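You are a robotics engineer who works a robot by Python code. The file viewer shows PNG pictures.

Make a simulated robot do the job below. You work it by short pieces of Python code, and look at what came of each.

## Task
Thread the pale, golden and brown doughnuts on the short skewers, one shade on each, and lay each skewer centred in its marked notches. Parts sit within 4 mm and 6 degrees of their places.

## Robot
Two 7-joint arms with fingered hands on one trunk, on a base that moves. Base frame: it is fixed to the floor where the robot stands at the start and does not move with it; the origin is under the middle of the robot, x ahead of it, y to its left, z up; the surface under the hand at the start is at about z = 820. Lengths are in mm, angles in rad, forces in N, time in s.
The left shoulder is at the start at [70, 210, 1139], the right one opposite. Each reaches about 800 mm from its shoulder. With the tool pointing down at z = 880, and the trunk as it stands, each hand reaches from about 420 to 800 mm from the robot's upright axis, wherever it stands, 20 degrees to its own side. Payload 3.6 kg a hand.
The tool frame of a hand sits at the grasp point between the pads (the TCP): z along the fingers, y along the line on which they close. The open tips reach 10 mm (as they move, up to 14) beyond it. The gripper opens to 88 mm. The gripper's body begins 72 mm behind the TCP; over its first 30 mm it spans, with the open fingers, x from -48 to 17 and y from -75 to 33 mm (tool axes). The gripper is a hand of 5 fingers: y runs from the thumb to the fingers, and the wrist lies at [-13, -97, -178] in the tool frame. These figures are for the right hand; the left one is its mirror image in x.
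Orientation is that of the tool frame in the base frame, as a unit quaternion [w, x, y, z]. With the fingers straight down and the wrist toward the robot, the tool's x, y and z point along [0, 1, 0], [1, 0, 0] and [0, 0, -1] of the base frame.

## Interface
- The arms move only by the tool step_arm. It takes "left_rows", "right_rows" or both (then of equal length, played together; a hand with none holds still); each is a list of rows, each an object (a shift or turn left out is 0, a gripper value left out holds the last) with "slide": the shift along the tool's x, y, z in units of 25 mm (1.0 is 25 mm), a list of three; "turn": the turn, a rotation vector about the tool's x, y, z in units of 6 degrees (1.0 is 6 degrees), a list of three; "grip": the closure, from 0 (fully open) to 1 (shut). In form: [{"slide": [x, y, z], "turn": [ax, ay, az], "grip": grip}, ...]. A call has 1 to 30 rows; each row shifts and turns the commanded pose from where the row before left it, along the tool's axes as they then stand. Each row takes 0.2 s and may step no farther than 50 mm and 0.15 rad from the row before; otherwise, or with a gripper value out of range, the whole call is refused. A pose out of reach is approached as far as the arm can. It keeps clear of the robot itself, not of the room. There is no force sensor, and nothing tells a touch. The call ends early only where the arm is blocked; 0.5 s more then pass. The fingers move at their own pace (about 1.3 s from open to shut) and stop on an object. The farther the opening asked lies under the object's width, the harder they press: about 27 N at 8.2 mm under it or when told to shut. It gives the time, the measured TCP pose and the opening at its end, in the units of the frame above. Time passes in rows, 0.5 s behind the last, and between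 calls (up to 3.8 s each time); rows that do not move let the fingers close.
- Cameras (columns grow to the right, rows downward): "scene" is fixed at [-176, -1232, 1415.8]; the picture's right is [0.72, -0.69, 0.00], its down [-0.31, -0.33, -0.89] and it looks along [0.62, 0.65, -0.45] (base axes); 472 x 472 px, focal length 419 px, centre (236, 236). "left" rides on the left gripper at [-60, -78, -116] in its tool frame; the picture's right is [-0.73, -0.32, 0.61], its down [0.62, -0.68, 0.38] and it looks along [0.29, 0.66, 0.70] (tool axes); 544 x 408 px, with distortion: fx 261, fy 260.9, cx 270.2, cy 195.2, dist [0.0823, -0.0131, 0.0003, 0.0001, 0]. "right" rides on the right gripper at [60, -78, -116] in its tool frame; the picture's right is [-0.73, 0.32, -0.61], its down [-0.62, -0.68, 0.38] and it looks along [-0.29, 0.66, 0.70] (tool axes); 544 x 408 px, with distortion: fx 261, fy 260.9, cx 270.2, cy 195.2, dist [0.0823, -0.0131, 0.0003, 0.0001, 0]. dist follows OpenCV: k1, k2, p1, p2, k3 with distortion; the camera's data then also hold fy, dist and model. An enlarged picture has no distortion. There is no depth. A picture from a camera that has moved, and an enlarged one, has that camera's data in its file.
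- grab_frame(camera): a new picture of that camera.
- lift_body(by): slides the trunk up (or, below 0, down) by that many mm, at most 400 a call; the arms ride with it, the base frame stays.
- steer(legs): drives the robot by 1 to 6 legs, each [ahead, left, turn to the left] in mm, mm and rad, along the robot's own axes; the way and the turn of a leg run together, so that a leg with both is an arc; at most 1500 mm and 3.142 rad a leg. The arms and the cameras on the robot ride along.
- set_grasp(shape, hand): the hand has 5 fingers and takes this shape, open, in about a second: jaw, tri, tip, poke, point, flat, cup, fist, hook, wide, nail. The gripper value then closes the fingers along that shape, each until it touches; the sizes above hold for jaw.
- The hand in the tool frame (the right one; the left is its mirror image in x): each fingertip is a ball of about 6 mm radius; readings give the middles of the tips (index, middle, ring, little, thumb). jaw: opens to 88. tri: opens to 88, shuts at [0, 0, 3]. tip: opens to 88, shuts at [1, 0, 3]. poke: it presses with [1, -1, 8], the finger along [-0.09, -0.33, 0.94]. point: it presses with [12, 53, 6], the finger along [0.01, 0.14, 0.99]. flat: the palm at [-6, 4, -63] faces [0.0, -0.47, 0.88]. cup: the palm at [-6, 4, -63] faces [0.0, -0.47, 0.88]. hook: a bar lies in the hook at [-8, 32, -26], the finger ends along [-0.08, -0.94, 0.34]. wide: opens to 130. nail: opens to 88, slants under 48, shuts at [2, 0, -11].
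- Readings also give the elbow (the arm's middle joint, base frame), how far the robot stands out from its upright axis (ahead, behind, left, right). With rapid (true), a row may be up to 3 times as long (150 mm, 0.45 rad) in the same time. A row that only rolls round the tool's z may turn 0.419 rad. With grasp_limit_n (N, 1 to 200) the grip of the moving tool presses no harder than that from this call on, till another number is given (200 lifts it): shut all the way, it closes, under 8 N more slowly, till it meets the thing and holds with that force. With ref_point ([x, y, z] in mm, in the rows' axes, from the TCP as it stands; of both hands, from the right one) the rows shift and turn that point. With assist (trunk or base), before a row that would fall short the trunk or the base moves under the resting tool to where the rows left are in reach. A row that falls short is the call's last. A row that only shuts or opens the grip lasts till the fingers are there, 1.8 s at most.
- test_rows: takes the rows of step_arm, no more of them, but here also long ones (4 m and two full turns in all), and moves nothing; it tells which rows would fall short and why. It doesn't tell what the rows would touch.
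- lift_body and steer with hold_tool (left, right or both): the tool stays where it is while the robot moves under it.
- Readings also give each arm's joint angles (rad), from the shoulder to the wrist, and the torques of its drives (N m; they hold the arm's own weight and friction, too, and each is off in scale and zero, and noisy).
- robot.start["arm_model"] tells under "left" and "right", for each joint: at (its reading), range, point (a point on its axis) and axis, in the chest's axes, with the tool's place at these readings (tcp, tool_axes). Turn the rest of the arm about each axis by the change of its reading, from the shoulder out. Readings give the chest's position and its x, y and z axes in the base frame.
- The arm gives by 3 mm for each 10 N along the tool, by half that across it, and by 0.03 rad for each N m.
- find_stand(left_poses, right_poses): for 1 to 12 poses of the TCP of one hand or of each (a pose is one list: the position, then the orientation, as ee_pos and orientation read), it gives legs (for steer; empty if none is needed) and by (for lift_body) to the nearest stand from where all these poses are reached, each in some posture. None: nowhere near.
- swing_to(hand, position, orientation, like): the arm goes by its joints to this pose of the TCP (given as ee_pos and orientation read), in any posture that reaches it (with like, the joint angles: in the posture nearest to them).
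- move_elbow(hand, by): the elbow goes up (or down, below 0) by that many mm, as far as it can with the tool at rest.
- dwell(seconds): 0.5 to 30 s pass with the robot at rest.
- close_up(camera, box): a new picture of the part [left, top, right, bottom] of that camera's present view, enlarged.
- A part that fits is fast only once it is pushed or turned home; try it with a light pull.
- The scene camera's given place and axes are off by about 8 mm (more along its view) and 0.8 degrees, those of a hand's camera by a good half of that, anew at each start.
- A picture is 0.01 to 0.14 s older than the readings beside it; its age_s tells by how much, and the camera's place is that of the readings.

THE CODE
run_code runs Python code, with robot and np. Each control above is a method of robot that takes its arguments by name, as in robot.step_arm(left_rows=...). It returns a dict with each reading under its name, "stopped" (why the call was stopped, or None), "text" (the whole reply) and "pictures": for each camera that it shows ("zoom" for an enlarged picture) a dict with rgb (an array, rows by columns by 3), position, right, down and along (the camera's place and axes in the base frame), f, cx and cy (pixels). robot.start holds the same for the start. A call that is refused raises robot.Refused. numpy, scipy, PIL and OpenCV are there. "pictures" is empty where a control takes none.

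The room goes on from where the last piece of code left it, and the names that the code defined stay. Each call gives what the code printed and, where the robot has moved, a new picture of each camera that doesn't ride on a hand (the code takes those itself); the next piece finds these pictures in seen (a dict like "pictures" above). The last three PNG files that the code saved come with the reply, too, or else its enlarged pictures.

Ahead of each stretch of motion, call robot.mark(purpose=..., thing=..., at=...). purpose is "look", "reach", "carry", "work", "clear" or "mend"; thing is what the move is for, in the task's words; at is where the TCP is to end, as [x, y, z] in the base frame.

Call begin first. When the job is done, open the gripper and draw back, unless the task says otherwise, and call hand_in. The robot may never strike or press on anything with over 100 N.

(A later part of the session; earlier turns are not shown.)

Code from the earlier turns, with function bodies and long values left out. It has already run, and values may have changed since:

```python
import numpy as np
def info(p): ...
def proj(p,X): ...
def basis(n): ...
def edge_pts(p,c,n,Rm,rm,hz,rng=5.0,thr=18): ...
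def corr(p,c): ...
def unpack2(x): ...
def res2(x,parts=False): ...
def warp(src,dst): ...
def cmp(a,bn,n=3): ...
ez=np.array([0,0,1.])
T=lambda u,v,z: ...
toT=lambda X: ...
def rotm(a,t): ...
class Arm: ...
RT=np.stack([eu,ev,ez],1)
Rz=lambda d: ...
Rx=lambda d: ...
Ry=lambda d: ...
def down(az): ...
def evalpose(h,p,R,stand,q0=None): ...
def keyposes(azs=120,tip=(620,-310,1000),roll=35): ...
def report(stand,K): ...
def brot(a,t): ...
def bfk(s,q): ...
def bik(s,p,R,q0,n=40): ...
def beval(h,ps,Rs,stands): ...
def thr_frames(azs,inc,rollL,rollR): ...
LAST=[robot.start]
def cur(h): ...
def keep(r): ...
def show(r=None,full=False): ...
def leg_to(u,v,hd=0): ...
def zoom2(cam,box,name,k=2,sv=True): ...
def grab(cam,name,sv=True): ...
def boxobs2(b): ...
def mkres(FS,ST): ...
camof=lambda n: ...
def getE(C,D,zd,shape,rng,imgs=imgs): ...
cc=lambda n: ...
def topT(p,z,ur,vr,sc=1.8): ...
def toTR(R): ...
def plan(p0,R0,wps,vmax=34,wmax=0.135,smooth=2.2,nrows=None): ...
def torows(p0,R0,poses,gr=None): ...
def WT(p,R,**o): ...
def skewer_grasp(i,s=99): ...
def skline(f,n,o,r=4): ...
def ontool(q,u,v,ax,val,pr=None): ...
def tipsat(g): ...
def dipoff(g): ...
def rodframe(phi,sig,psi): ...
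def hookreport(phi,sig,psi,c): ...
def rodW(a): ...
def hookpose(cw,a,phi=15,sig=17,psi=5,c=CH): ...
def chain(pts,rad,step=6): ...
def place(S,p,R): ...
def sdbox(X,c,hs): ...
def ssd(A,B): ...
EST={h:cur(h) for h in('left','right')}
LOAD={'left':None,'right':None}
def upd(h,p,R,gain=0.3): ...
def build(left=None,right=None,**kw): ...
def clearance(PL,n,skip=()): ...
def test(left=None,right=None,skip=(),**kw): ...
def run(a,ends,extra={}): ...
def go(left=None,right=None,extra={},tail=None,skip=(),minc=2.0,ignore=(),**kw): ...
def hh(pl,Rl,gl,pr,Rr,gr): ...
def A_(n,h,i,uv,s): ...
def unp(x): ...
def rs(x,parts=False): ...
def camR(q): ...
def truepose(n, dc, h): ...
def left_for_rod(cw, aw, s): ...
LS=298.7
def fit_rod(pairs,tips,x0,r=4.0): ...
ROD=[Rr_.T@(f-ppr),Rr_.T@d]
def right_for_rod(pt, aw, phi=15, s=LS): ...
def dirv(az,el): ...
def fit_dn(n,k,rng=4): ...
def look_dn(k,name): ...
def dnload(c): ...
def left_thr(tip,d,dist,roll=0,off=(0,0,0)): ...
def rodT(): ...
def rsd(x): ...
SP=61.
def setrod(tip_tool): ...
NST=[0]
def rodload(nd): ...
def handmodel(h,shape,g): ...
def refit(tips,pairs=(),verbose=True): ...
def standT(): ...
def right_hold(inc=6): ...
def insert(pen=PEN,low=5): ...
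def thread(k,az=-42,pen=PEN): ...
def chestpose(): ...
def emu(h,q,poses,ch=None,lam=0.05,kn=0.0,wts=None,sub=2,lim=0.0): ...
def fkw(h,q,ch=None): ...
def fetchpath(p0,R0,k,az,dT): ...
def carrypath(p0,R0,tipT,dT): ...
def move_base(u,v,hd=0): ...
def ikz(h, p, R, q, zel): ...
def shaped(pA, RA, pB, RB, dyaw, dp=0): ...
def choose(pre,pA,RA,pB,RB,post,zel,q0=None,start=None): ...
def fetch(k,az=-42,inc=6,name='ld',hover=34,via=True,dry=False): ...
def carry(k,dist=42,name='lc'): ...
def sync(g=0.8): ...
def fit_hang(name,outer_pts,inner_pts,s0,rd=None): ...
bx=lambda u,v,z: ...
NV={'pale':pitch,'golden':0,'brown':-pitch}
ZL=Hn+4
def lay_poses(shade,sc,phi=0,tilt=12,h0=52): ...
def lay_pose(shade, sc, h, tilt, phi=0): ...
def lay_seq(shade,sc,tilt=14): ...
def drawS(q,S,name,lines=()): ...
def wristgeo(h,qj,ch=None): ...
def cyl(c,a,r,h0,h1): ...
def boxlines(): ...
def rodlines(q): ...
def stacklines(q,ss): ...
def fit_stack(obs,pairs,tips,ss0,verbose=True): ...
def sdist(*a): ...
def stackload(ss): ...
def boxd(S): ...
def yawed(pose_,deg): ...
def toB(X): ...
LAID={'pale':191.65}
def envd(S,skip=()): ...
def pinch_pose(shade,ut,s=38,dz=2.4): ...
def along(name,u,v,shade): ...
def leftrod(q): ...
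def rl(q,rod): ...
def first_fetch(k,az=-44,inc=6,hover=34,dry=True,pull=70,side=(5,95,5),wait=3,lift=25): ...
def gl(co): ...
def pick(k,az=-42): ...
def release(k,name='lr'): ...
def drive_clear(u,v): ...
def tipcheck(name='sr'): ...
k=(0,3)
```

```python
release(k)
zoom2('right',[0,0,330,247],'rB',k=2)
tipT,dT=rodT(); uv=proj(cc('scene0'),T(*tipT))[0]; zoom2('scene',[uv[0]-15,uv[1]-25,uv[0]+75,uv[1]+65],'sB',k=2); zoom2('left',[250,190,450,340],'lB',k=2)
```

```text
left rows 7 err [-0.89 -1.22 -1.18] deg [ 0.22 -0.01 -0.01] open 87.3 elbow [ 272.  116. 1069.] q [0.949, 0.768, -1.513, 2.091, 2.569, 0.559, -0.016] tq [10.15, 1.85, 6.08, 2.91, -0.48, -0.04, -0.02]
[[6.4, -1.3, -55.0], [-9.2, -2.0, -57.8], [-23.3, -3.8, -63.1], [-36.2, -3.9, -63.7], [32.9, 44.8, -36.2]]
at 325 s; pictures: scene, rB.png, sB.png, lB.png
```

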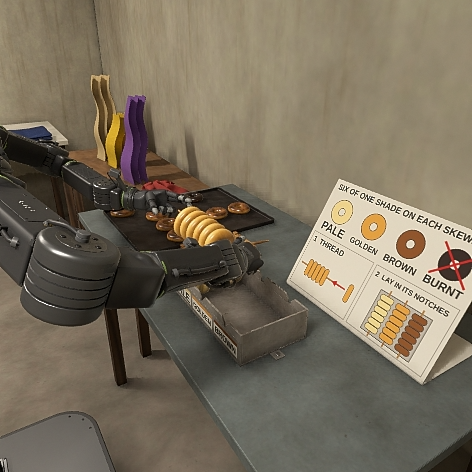

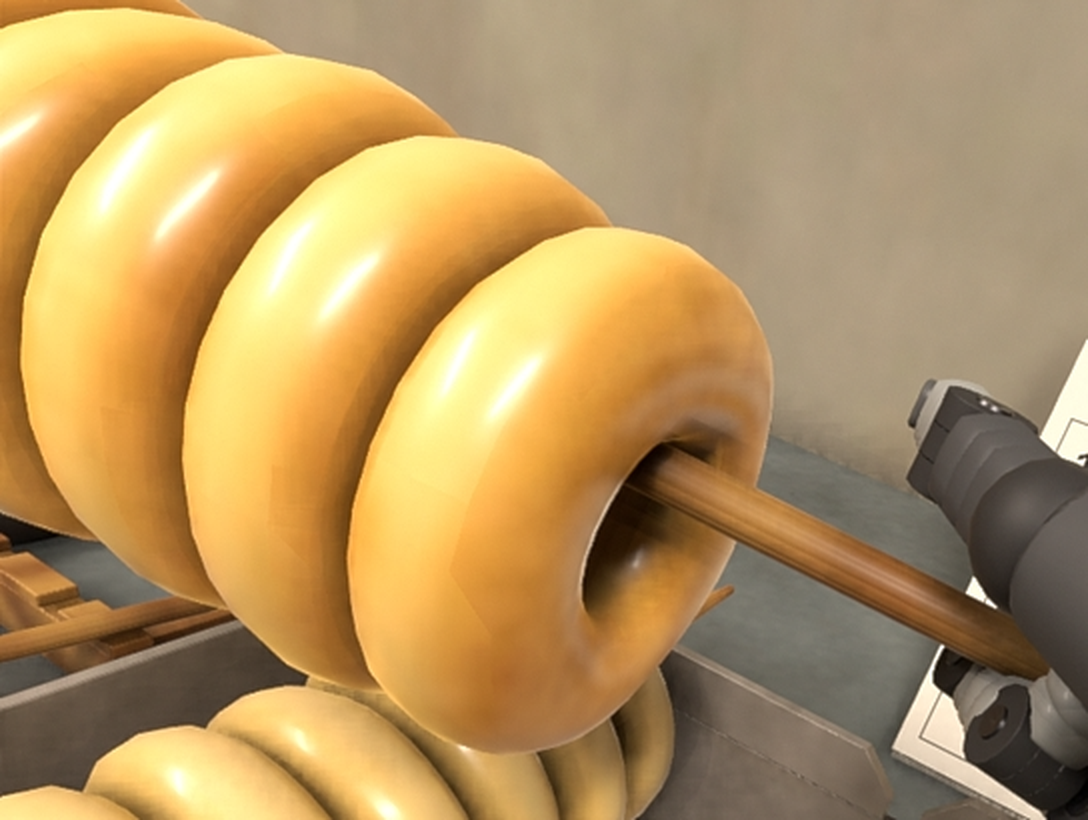

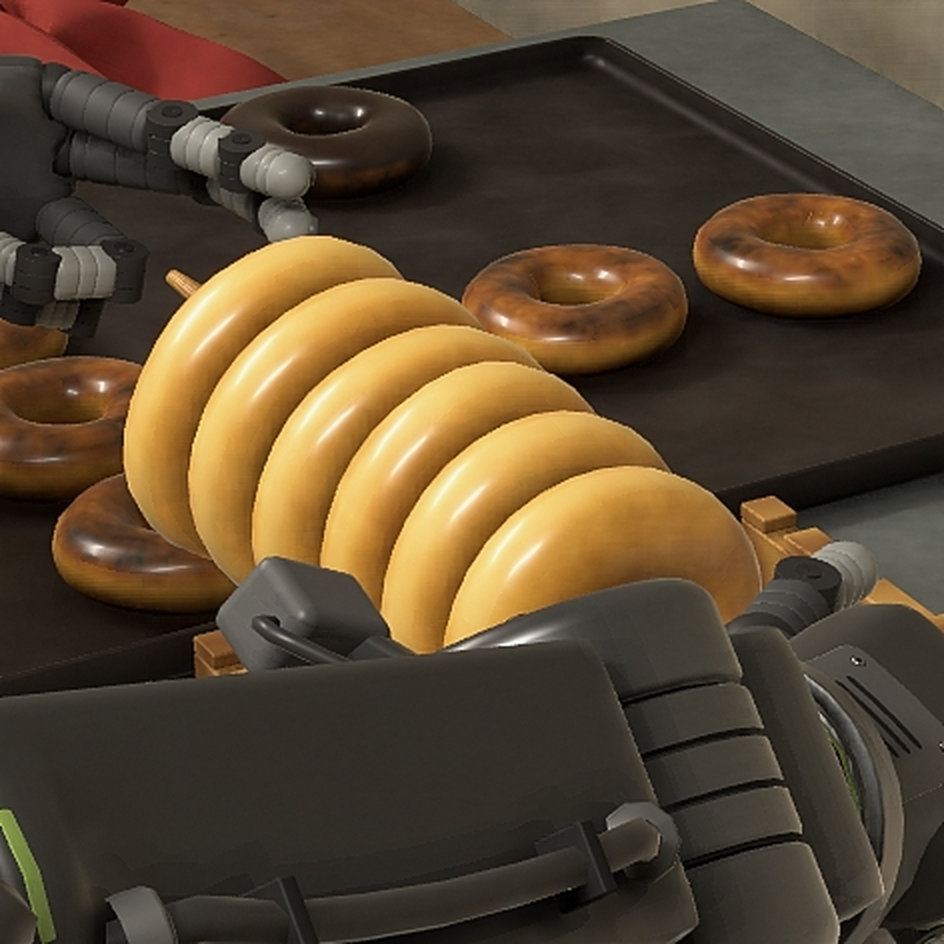

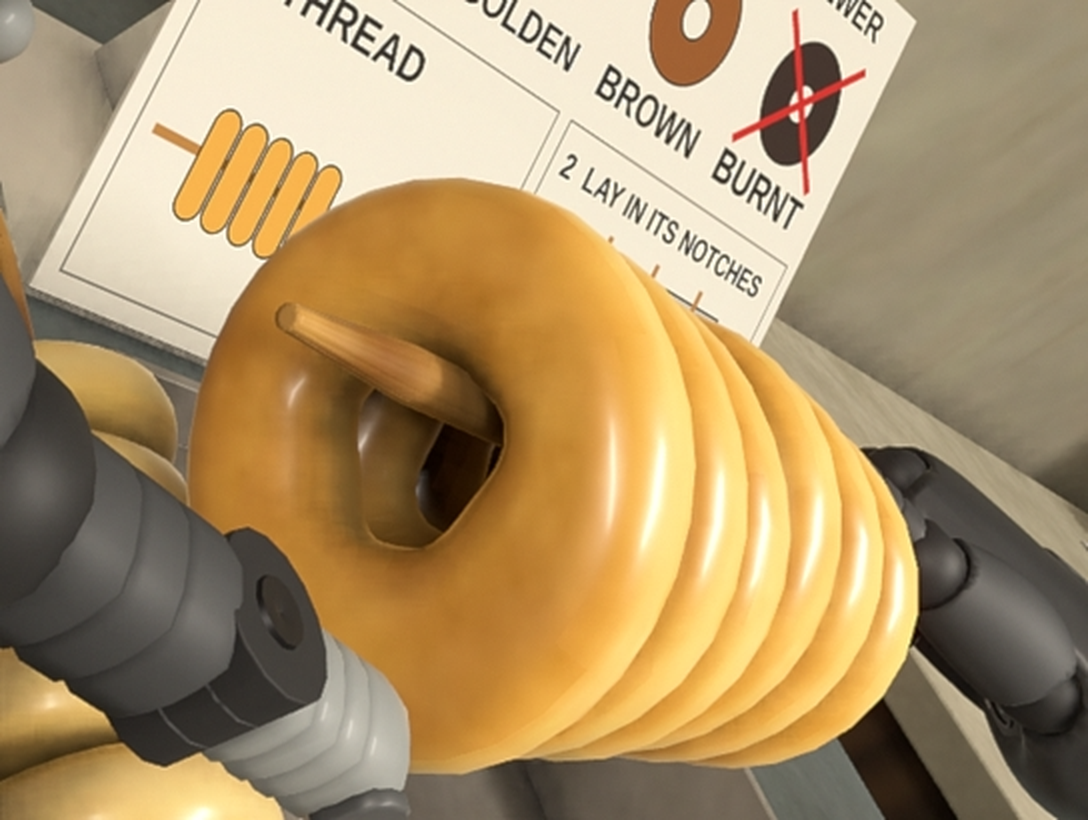

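```python
obs=[('rB',0,[(348,560),(365,460),(420,345),(510,262),(600,228),(690,245),(750,305),(773,390),(760,470),(715,590),(640,700),(540,750),(450,738),(385,690),(358,630)]),
('rB',1,[(184,450),(205,340),(270,225),(350,158),(440,137),(530,160),(600,210),(200,570),(250,640),(330,680)]),
('rB',2,[(22,340),(45,230),(110,130),(200,68),(290,55),(380,75),(445,122),(50,480),(110,560),(190,602)]),('rB',3,[(0,25),(100,8),(200,20),(270,48)]),
('sB',5,[(124,440),(140,375),(190,305),(250,255),(315,236),(370,250),(400,272),(135,500),(175,545)]),('sB',4,[(188,490),(205,425),(260,345),(330,290),(390,278),(450,298)]),
('sB',3,[(252,520),(285,425),(360,355),(450,325),(510,342)]),('sB',2,[(322,540),(350,465),(420,390),(490,362),(560,380)]),('sB',1,[(383,610),(410,515),(480,440),(560,411),(630,432)]),('sB',0,[(445,630),(480,550),(550,490),(640,466),(710,492),(755,550)]),
('lB',5,[(190,480),(215,350),(290,235),(380,187),(460,179),(560,210),(640,290),(688,400),(690,500),(650,630),(570,725),(470,770)])]
fT,dTl,Dg=fit_stack(obs,[('rB',(800,512),(775,561))],[('lB',288,316),('sB',170,275)],np.linspace(128,251,6))
ROD[0],ROD[1]=fT,dTl; sc_=Dg[[0,5],0].mean(); LOAD['right']=stackload(Dg[:,0]); print(ROD,sc_,ROD[0]+SP*ROD[1])
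SEQ=lay_seq('golden',sc_)
for p,R in SEQ:
    S=place(handmodel('right','hook',1.0),RT@p,RT@R); print(p,{k:round(v,1) for k,v in envd(S).items() if v<60})
```

```text
tail [ 527.7 -643.2  985.5] tip [ 485.99 -348.94 1015.33] rms 0.93 2.3
[[127.3  -1.5   3.1   1.7]
 [151.1  -0.4  -1.3   1.9]
 [174.9  -0.1  -5.3   3.1]
 [199.2  -0.6   1.5  -3.7]
 [223.3   1.1  -1.   -2.4]
 [247.4   1.2   3.3   2.1]]
[array([-45.42,   0.85, -71.78]), array([0.89, 0.07, 0.44])] 187.38757135878973 [  9.07   5.4  -44.74]
[ 639.27 -558.49  934.75] {'sign': np.float64(43.5)}
[ 642.88 -558.54  901.86] {'box': np.float64(40.8), 'sign': np.float64(39.8)}
[ 647.41 -558.59  887.5 ] {'box': np.float64(26.9), 'sign': np.float64(52.3), 'stack_pale': np.float64(46.9)}
[ 651.66 -558.64  836.7 ] {'table': np.float64(28.7), 'box': np.float64(2.6), 'sign': np.float64(23.6), 'rod_pale': np.float64(59.8), 'stack_pale': np.float64(30.3)}
at 325 s; pictures: none, as the robot has not moved
```

```python
def swing(shade,sc,V0,dry=True):
    global SEQ
    SEQ=lay_seq(shade,sc); st=standT(); shf=np.array([st[0]-195,st[1]-V0,0]); tipT,dT=rodT()
    A=yawed(SEQ[0],2)
    wr=[(*EST['right'],dict(t=3)),WT(A[0]+shf+[-5,0,12],A[1],w=0.12)]
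    wp=[st[0]+470,st[1]+155,1000]
    wl=[(EST['left'][0]+RT@dT*30,EST['left'][1],dict(v=24)),WT(wp,down(-90),grip=0.66),WT(wp,down(-90),t=3)]
    if dry: return test(left=wl,right=wr)
    robot.mark(purpose='carry',thing='skewer with the %s doughnuts'%shade,at=T(*SEQ[3][0]).tolist())
    go(left=wl,right=wr,minc=10)
swing('golden',sc_+2,-545)
swing('golden',sc_+2,-545,dry=False)
drive_clear(195,-545)
grab('left','lA'); grab('right','rA')
```

```text
rows 23 every row is in reach {}
clear {}
left rows 23 err [ 0.35  1.08 -0.3 ] deg [-0.13  0.1   0.13] open 28.7 elbow [ 265.  158. 1168.] q [1.321, 0.967, -1.347, 1.824, 1.894, -1.15, -0.817] tq [11.54, 1.53, 6.74, 0.43, 0.37, 0.36, -0.05]
right rows 23 err [ 0.02  0.36 -2.15] deg [-0.07 -0.24 -0.28] open 0.0 elbow [ 347. -614. 1133.] q [1.293, 0.48, -1.508, 1.412, 2.143, -1.267, -0.749] tq [14.91, -0.68, 6.91, 1.7, 0.93, 0.03, 0.21]
{'right-box': 45, 'right-sign': 49, 'right-rod_pale': 57, 'right-stack_pale': 29}
at 330 s; pictures: scene, lA.png, rA.png
```

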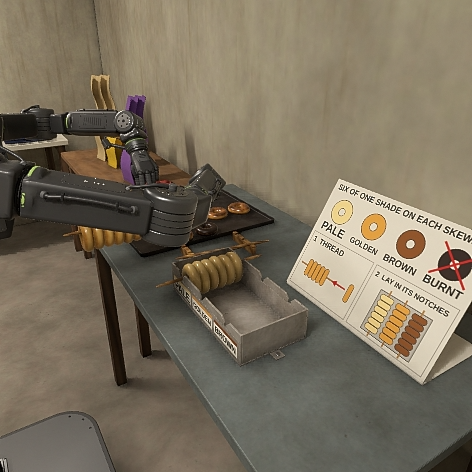

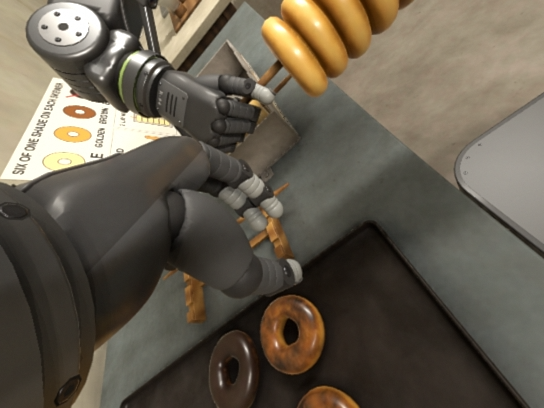

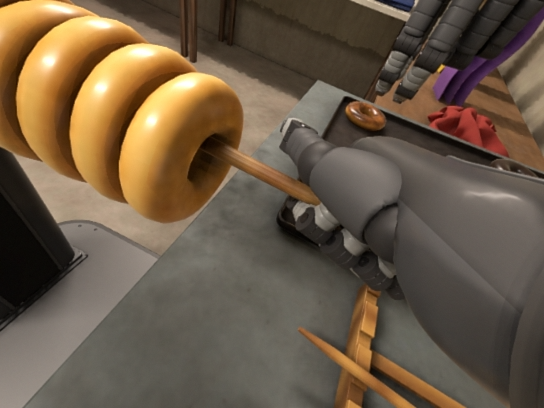

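```python
move_base(195,-545); sync(); print(rodT())
zoom2('left',[240,0,544,228],'lB',k=2); zoom2('right',[0,60,330,307],'rB',k=2); zoom2('scene',[160,215,300,355],'sB',k=2)
zoom2('left',[235,45,315,105],'lz',k=1,sv=False)
```

```text
leg [193.4338284530989, -253.0181210873363, 0.0]
left after drive [-1.27 -1.47 -1.11]
right after drive [-0.61 -1.73  0.2 ]
stand [ 195.9  -547.84    0.  ] -0.5342546109304391 None
(array([ 411.02, -565.2 ,  994.24]), array([-1.  , -0.02,  0.02]))
at 333 s; pictures: scene, lB.png, rB.png, sB.png
```

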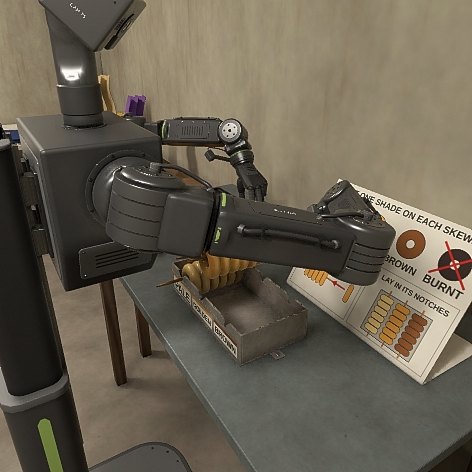

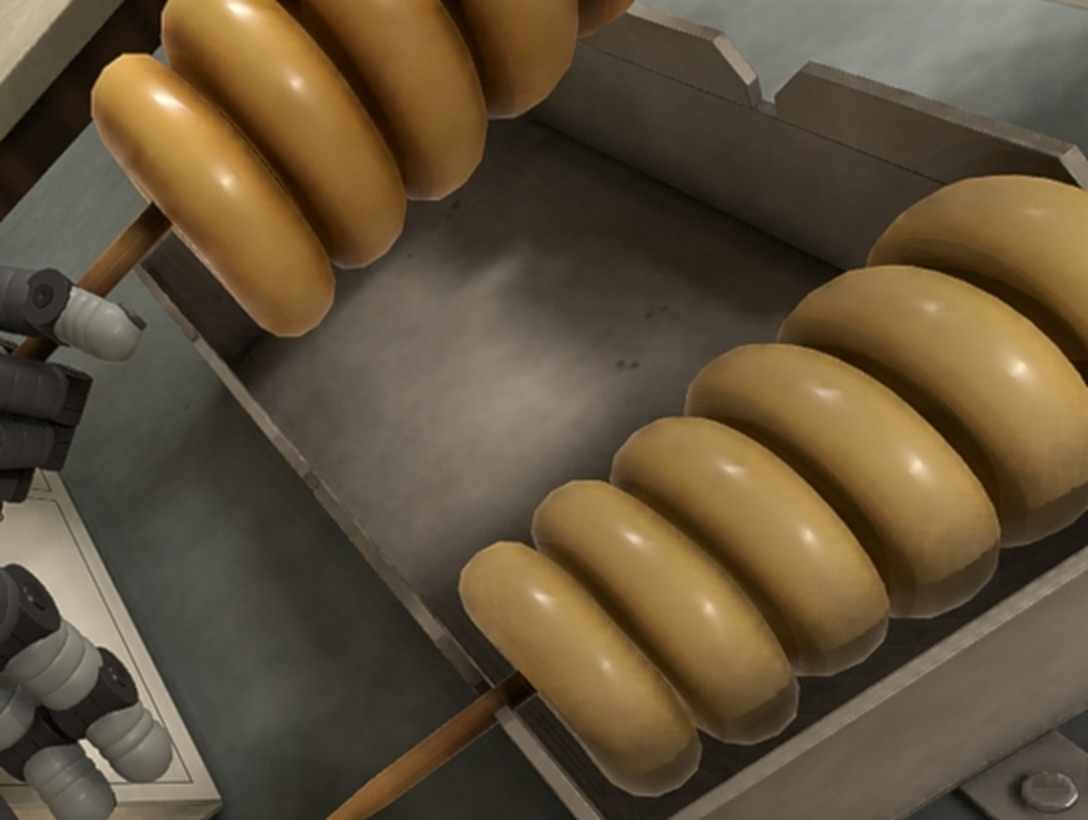

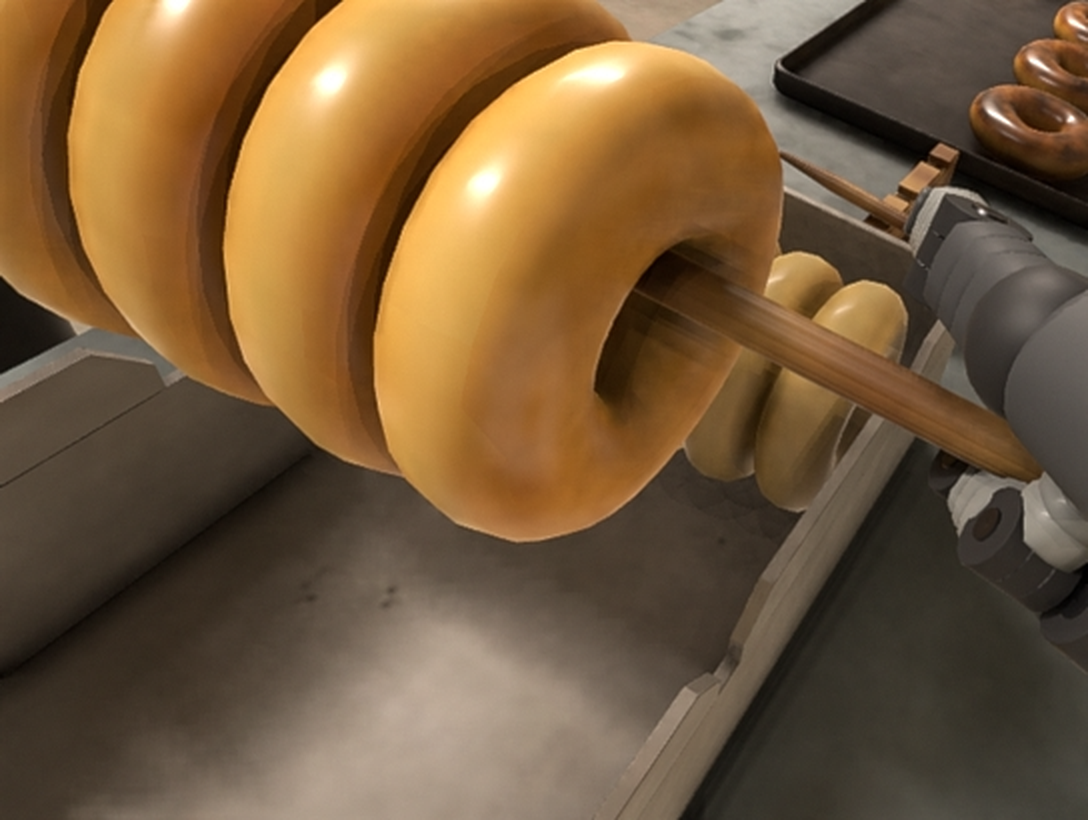

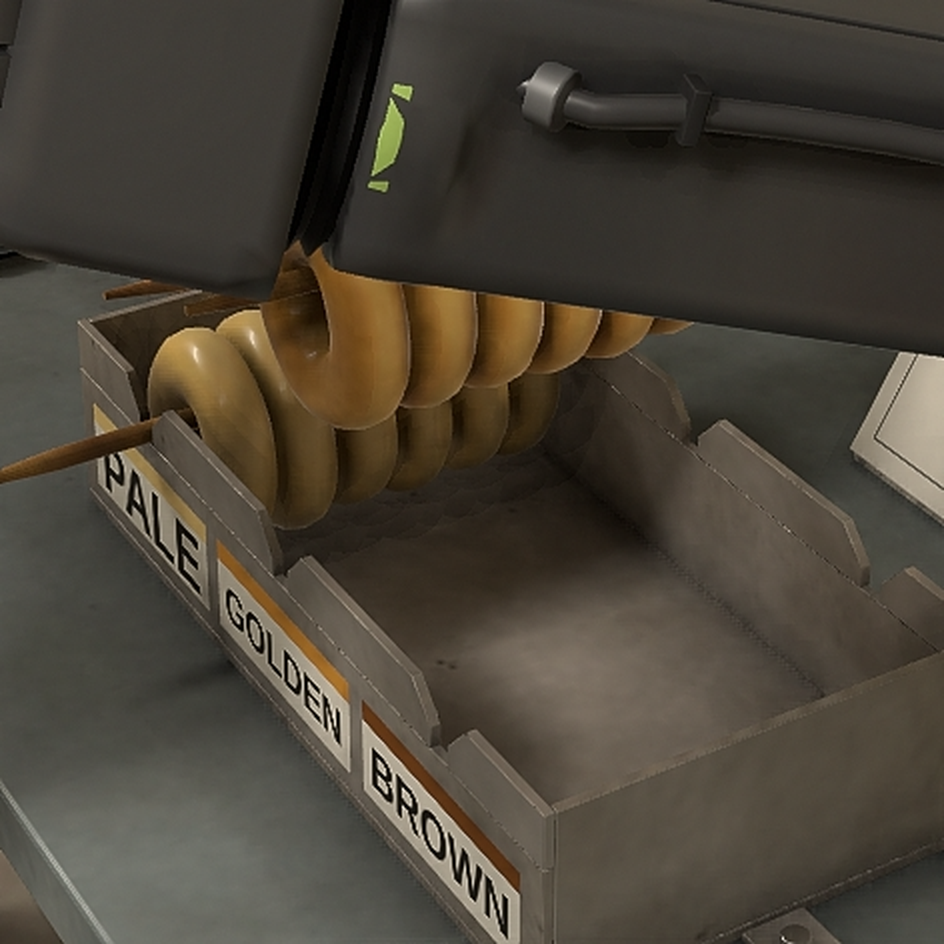

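```python
obs=[('rB',0,[(375,350),(390,255),(440,160),(520,80),(620,42),(700,60),(760,115),(782,190),(770,285),(700,425),(620,510),(525,541),(450,518),(400,470),(380,415)]),
('rB',1,[(223,250),(240,150),(285,60),(340,5),(245,360),(300,430),(370,470)]),('rB',2,[(68,150),(80,60),(100,5),(90,260),(150,350),(230,395)]),('rB',3,[(0,270),(60,310),(120,333)]),
('lB',0,[(92,105),(105,68),(135,54),(170,65),(125,170),(250,315),(290,337),(325,315),(334,280)]),('lB',1,[(163,30),(355,268),(395,240),(406,200)]),('lB',2,[(435,200),(470,180),(486,135)]),('lB',3,[(505,119),(555,92),(577,35)]),('lB',4,[(610,22)]),
('sB',5,[(262,315),(280,370),(320,418),(355,430),(395,405),(409,350),(403,290)]),('sB',4,[(435,407),(465,380),(477,320)]),('sB',3,[(490,388),(530,365),(544,320)]),('sB',2,[(550,376),(590,345),(601,315)]),('sB',1,[(610,358),(640,335)])]
fT,dTl,Dg=fit_stack(obs,[('lB',(120,238),(138,260)),('rB',(880,358),(858,403))],[('sB',185,310)],Dg[:,0])
ROD[0],ROD[1]=fT,dTl; sc_=Dg[[0,5],0].mean(); LOAD['right']=stackload(Dg[:,0]); print(ROD,sc_,ROD[0]+SP*ROD[1])
for n,o in(('lB','a'),('rB','b'),('sB','c')):
    q=cc(n); drawS(q,[],o,lines=rodlines(q)+boxlines())
SEQ=lay_seq('golden',sc_+1)
for p,R in SEQ:
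    S=place(handmodel('right','hook',1.0),RT@p,RT@R); print(p,{k:round(v,1) for k,v in envd(S).items() if v<60})
```

```text
tail [ 708.86 -557.53  986.89] tip [ 410.21 -557.56  992.33] rms 0.8 2.7
[[130.5   0.7   2.    0.3]
 [154.7   0.6  -0.7   2.2]
 [178.5   1.   -1.    2.6]
 [202.    0.9  -2.3  -0.3]
 [225.8   0.2  -1.6  -0.1]
 [249.4   0.8   1.4   1.1]]
[array([-45.8 ,   3.79, -69.45]), array([0.89, 0.09, 0.45])] 189.93821930016992 [  8.5    9.46 -42.23]
[ 643.75 -562.44  937.04] {'sign': np.float64(38.2)}
[ 647.14 -562.48  904.22] {'box': np.float64(45.5), 'sign': np.float64(34.7)}
[ 651.19 -562.53  890.83] {'box': np.float64(31.1), 'sign': np.float64(50.9), 'stack_pale': np.float64(53.6)}
[ 656.1  -562.58  839.01] {'table': np.float64(31.0), 'box': np.float64(6.5), 'sign': np.float64(21.1), 'stack_pale': np.float64(36.6)}
at 333 s; pictures: a.png, b.png, c.png
```

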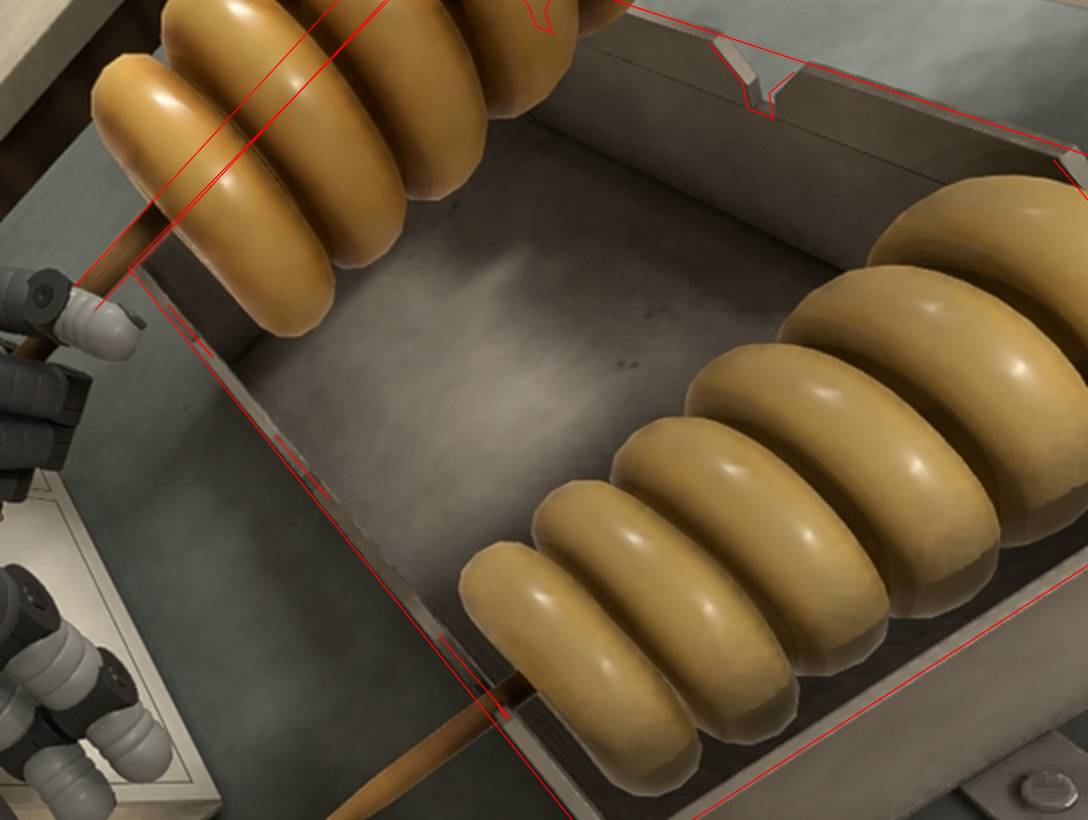

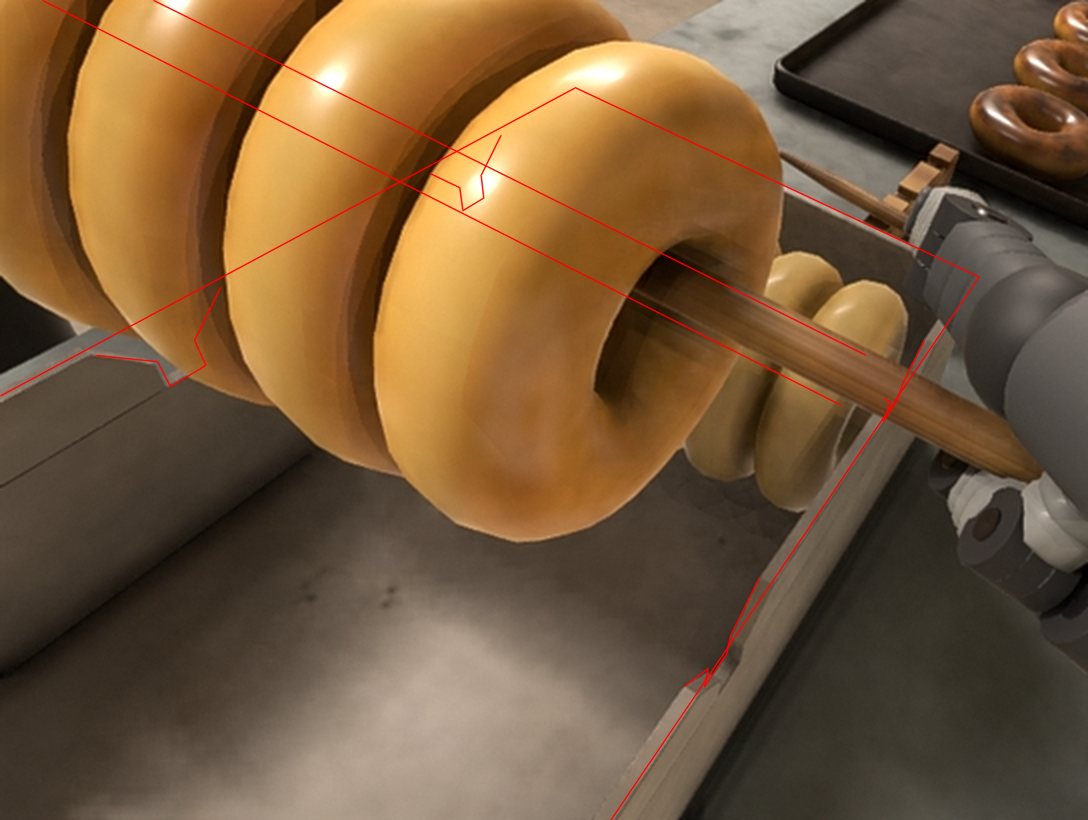

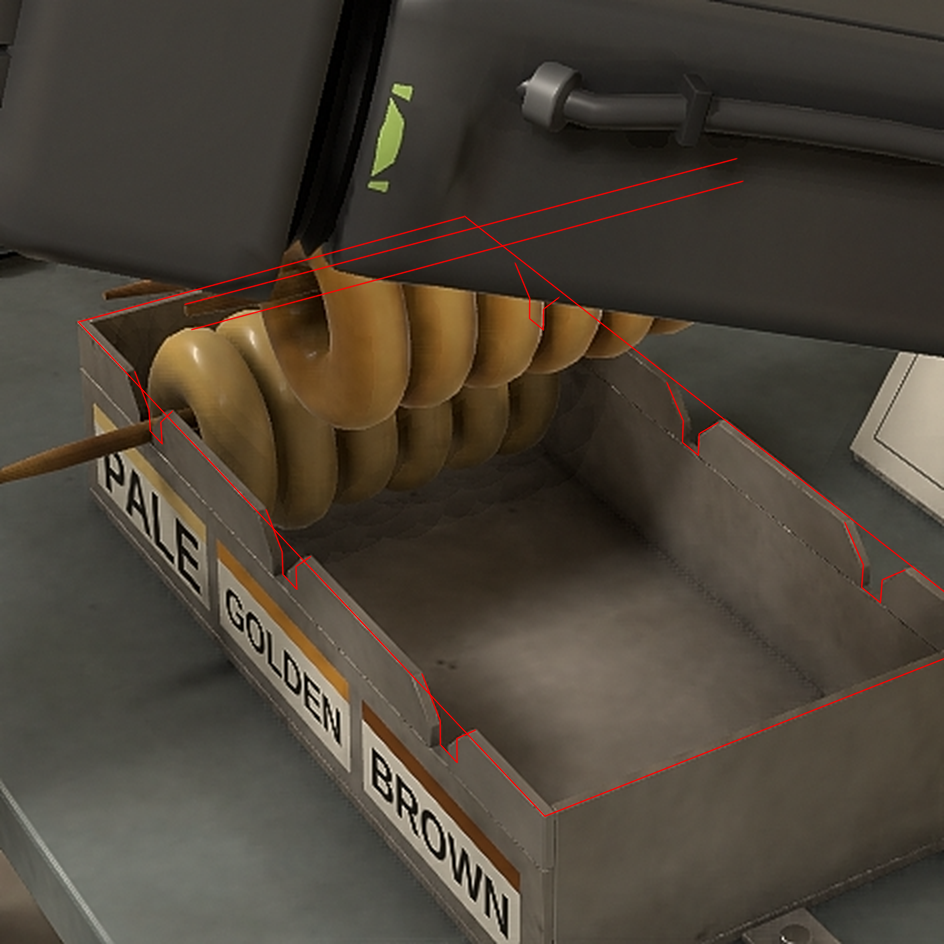

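```python
def lower():
    Cc=(SEQ[2][0]+[1,0,0],SEQ[2][1]); Dd=(SEQ[3][0]+[1,0,-4],SEQ[3][1]); mid=((Cc[0]+Dd[0])/2+[1.3,0,0],Cc[1])
    go(right=[WT(*SEQ[0],v=14,w=.04),WT(*SEQ[1],v=13,w=.04),WT(*Cc,v=12,w=.045),WT(*mid,v=12),WT(*Dd,v=8)],ignore=('rightL-box','rightL-table'))
lower()
zoom2('left',[240,0,544,228],'lB',k=2); zoom2('right',[0,60,330,307],'rB',k=2); zoom2('scene',[160,215,300,355],'sB',k=2)
```

```text
clear {'right-table': (27.0, 15), 'right-box': (6.7, 12), 'right-sign': (18.3, 15), 'rightL-table': (-29.3, 15), 'rightL-box': (-5.7, 15), 'rightL-stack_pale': (24.7, 11)}
right rows 16 err [-2.71  0.38  0.09] deg [0.11 0.32 0.29] open 0.0 elbow [ 529. -864. 1092.] q [1.157, 0.449, -1.597, 1.344, 1.95, -0.995, -0.962] tq [13.84, -0.01, 6.0, 1.41, 0.44, -0.1, -0.03]
at 337 s; pictures: scene, lB.png, rB.png, sB.png
```

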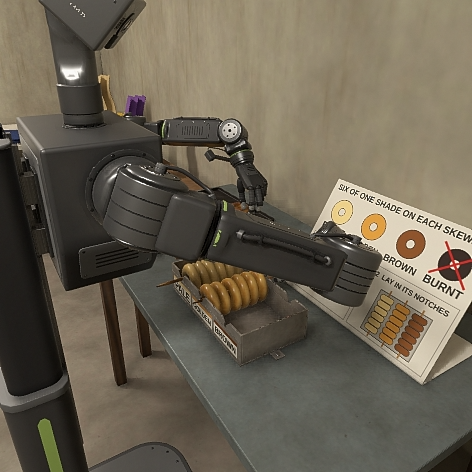

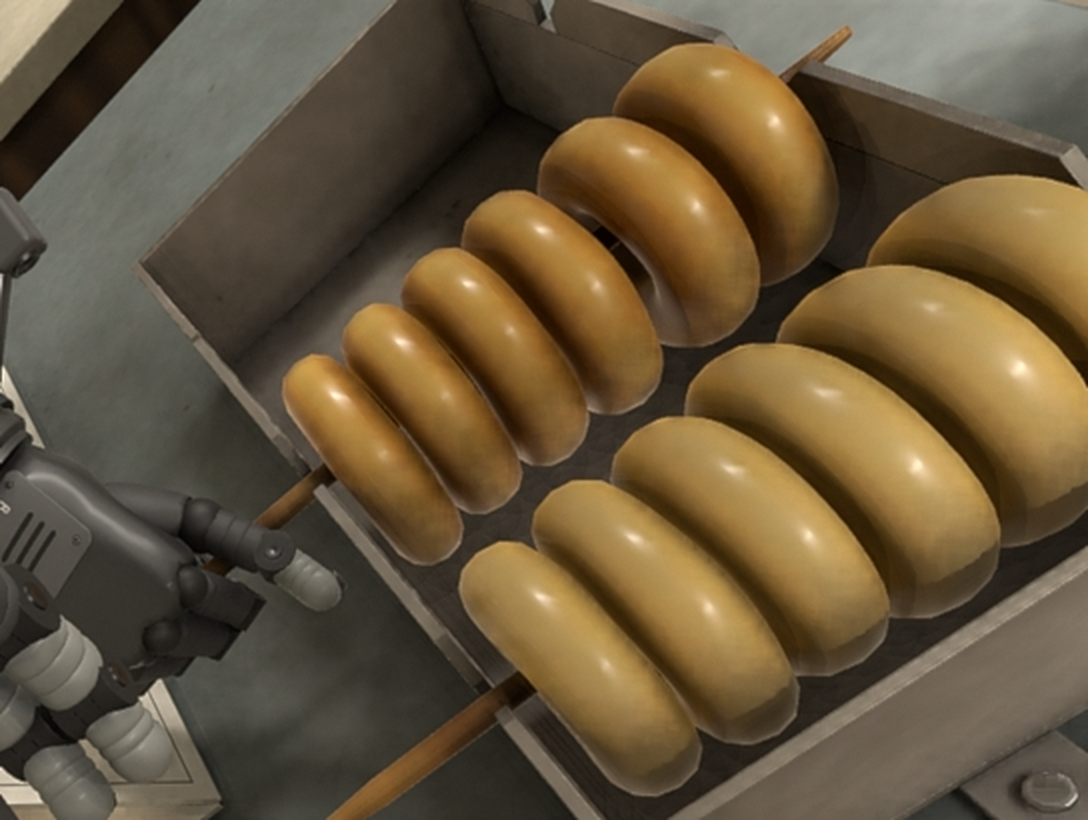

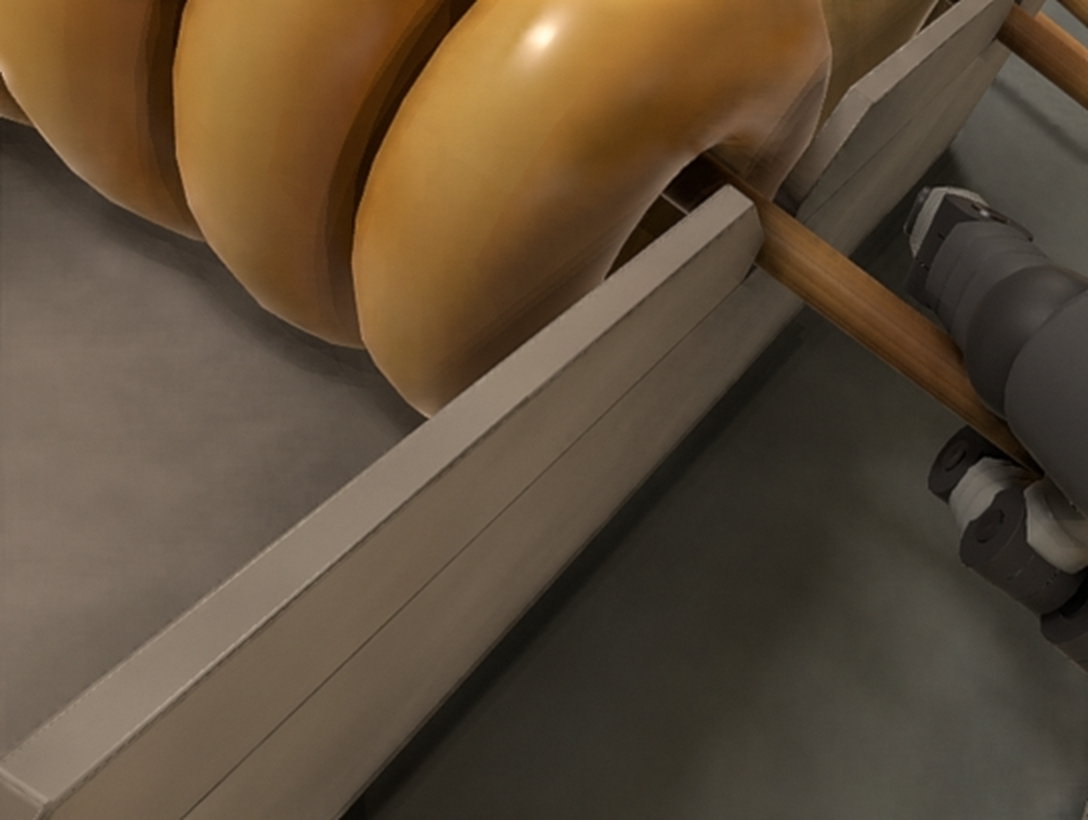

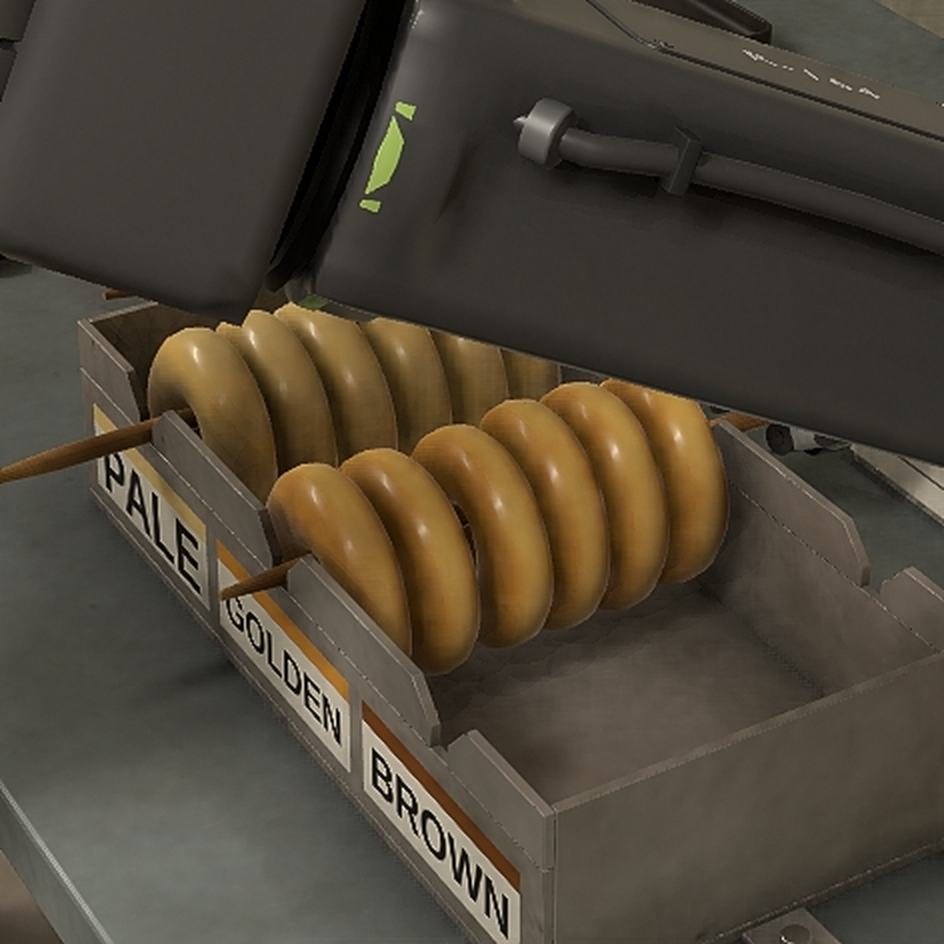

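```python
ql,qr,qs=cc('lB'),cc('rB'),cc('sB')
x,(f,d),res=fit_rod([(qr,(900,297),(868,345)),(qr,(800,223),(772,273)),(ql,(285,493),(297,511))],[(qs,222,596,LS),(ql,848,30,LS)],[716,-555,885,179,0]); print(res.round(1))
for s in (0,61,108,272,LS): print(s,toB(f+s*d))
dz=toB(f+108*d)[2]-ZL; assert dz<4
p,R=EST['right']; LOAD['right']=None
robot.mark(purpose='clear',thing='skewer with the golden doughnuts',at=(p+80*ez).tolist())
rows=[{'slide':(R.T@(-max(dz,0)*ez)/25).tolist()},{'grip':0.0}] if dz>1 else [{'grip':0.0}]
run({'right_rows':rows},{'right':(p-max(dz,0)*ez*(dz>1),R)})
print(LAST[0]['right_fingertips'])
zoom2('left',[200,0,544,258],'lB',k=2); zoom2('right',[100,60,400,285],'rB',k=2)
```

```text
[ 0.  -0.6 -0.1 -0.9  0.1 -1.2 -0.5 -0.4 -0.9  0.4  0.6 -0.8]
0 [193.07  -0.52  63.96]
61 [132.08  -0.32  63.19]
108 [85.08 -0.17 62.59]
272 [-78.9    0.36  60.5 ]
298.7 [-105.6     0.45   60.16]
right rows 2 err [-0.33 -0.82  0.8 ] deg [0.08 0.23 0.2 ] open 40.0 elbow [ 529. -864. 1092.] q [1.155, 0.447, -1.595, 1.337, 1.948, -0.995, -0.965] tq [13.12, 0.92, 5.29, 1.79, 0.2, -0.02, -0.05]
[[7.0, 28.4, -14.1], [-8.5, 30.9, -7.9], [-23.7, 26.0, -12.8], [-40.6, 17.7, -26.1], [43.0, 39.6, -35.1]]
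at 339 s; pictures: scene, lB.png, rB.png
```

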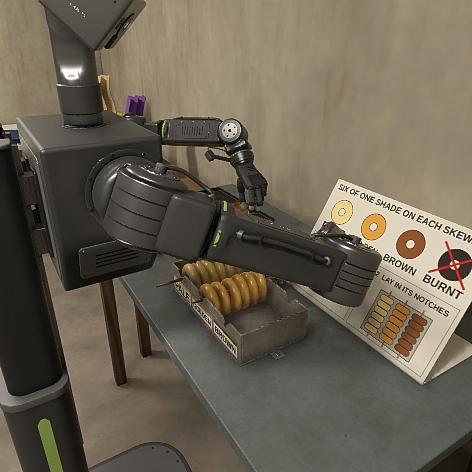

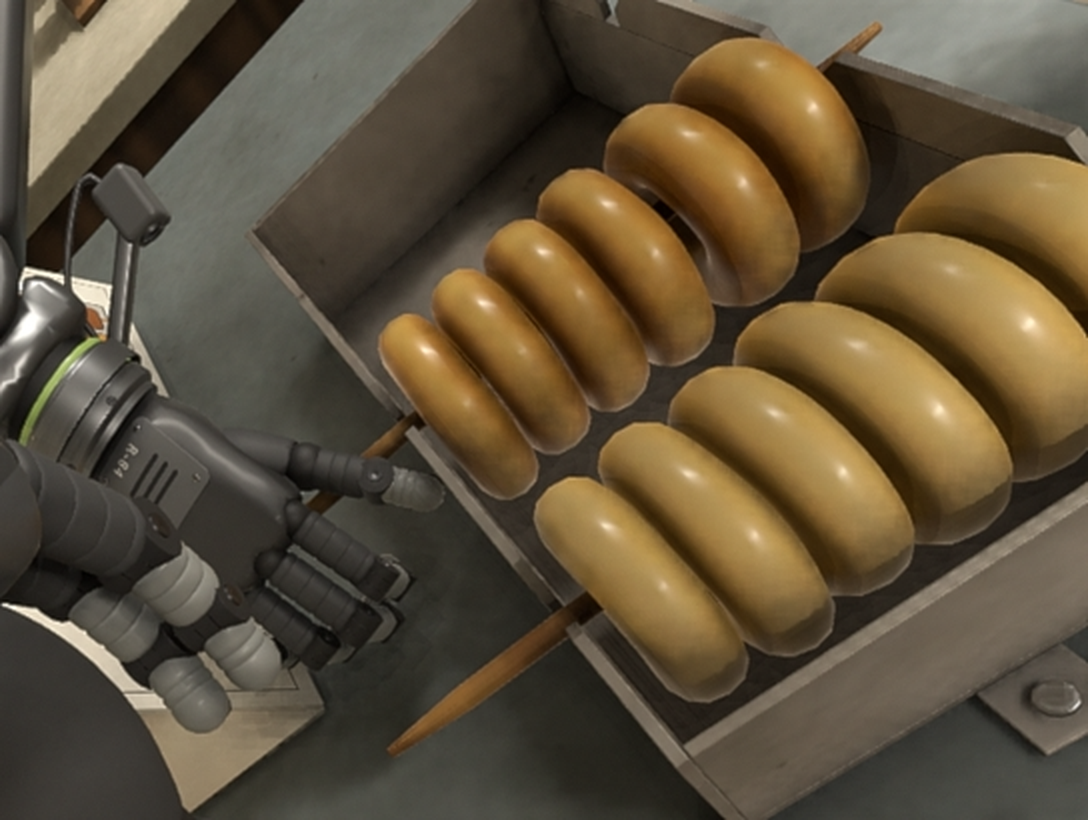

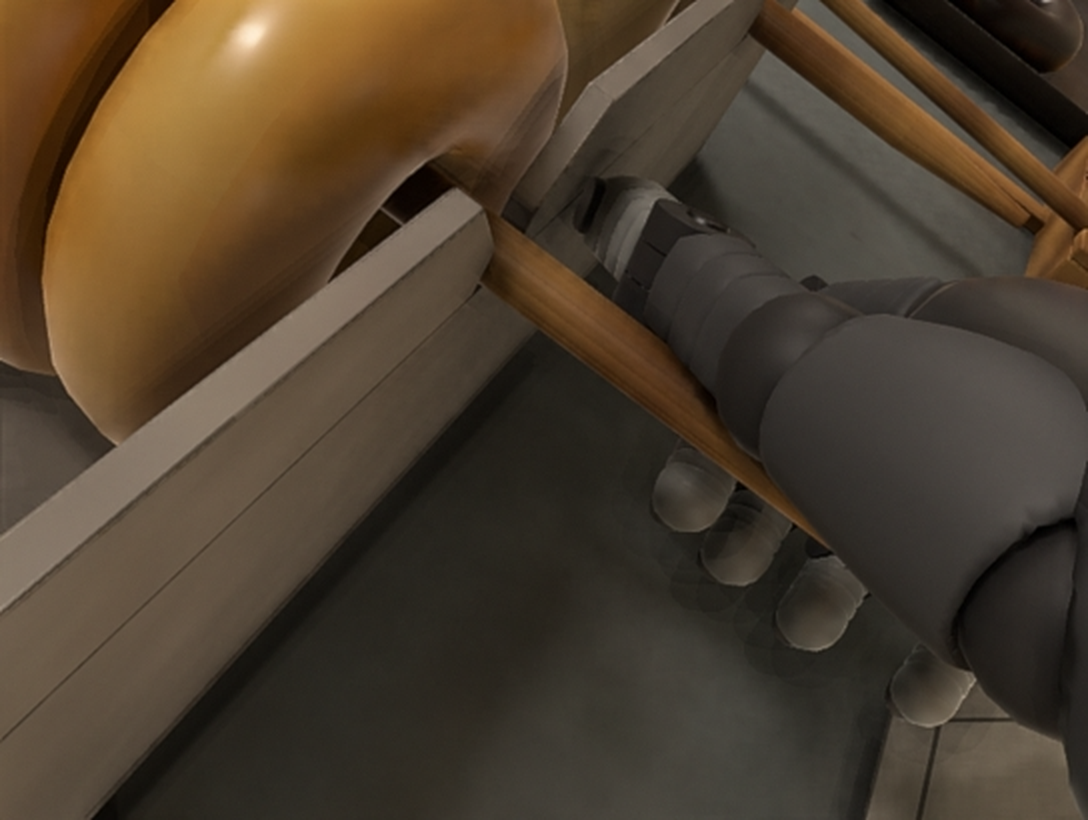

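```python
def withdraw(shade,ut,dry=False):
    LAID[shade]=ut; p,R=EST['right']; dv=NV[shade]-NV['pale']
    wr=[(p+T(2,6,18),R,dict(v=10)),(p+T(0,7,80),R,dict(v=26)),(T(615,-578+dv,985),R),(T(615,-578+dv,985),R,dict(t=3))]
    pp,Rp=pinch_pose(shade,ut)
    wl=[(*EST['left'],dict(t=6)),WT(pp+[0,10,70],Rp),WT(pp+[0,0,34],Rp,v=22)]
    if dry: return test(left=wl,right=wr)
    go(left=wl,right=wr,ignore=('right-rod_'+shade,))
withdraw('golden',193)
zoom2('left',[180,60,480,285],'lB',k=2); zoom2('right',[90,60,400,292],'rB',k=2); zoom2('scene',[170,270,230,330],'sz',k=1)
```

```text
clear {'left-rod_golden': (29.3, 14), 'right-table': (11.0, 0), 'right-box': (6.7, 0), 'right-sign': (14.5, 0), 'right-rod_golden': (-0.9, 0), 'right-stack_golden': (9.5, 0)}
left rows 15 err [-0.38 -0.41  0.65] deg [-0.01  0.11  0.33] open 28.7 elbow [ 533. -211. 1123.] q [1.248, 0.522, -1.48, 1.621, 1.634, -0.951, -0.592] tq [13.71, -0.07, 6.52, 1.51, 0.18, 0.48, -0.03]
right rows 15 err [ 0.48 -0.5  -0.1 ] deg [-0.13 -0.1   0.16] open 40.0 elbow [ 467. -988. 1171.] q [1.377, 0.925, -1.489, 1.82, 2.075, -1.211, -0.84] tq [11.44, 0.51, 6.33, 0.68, 0.48, 0.17, 0.04]
at 342 s; pictures: scene, lB.png, rB.png, sz.png
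```

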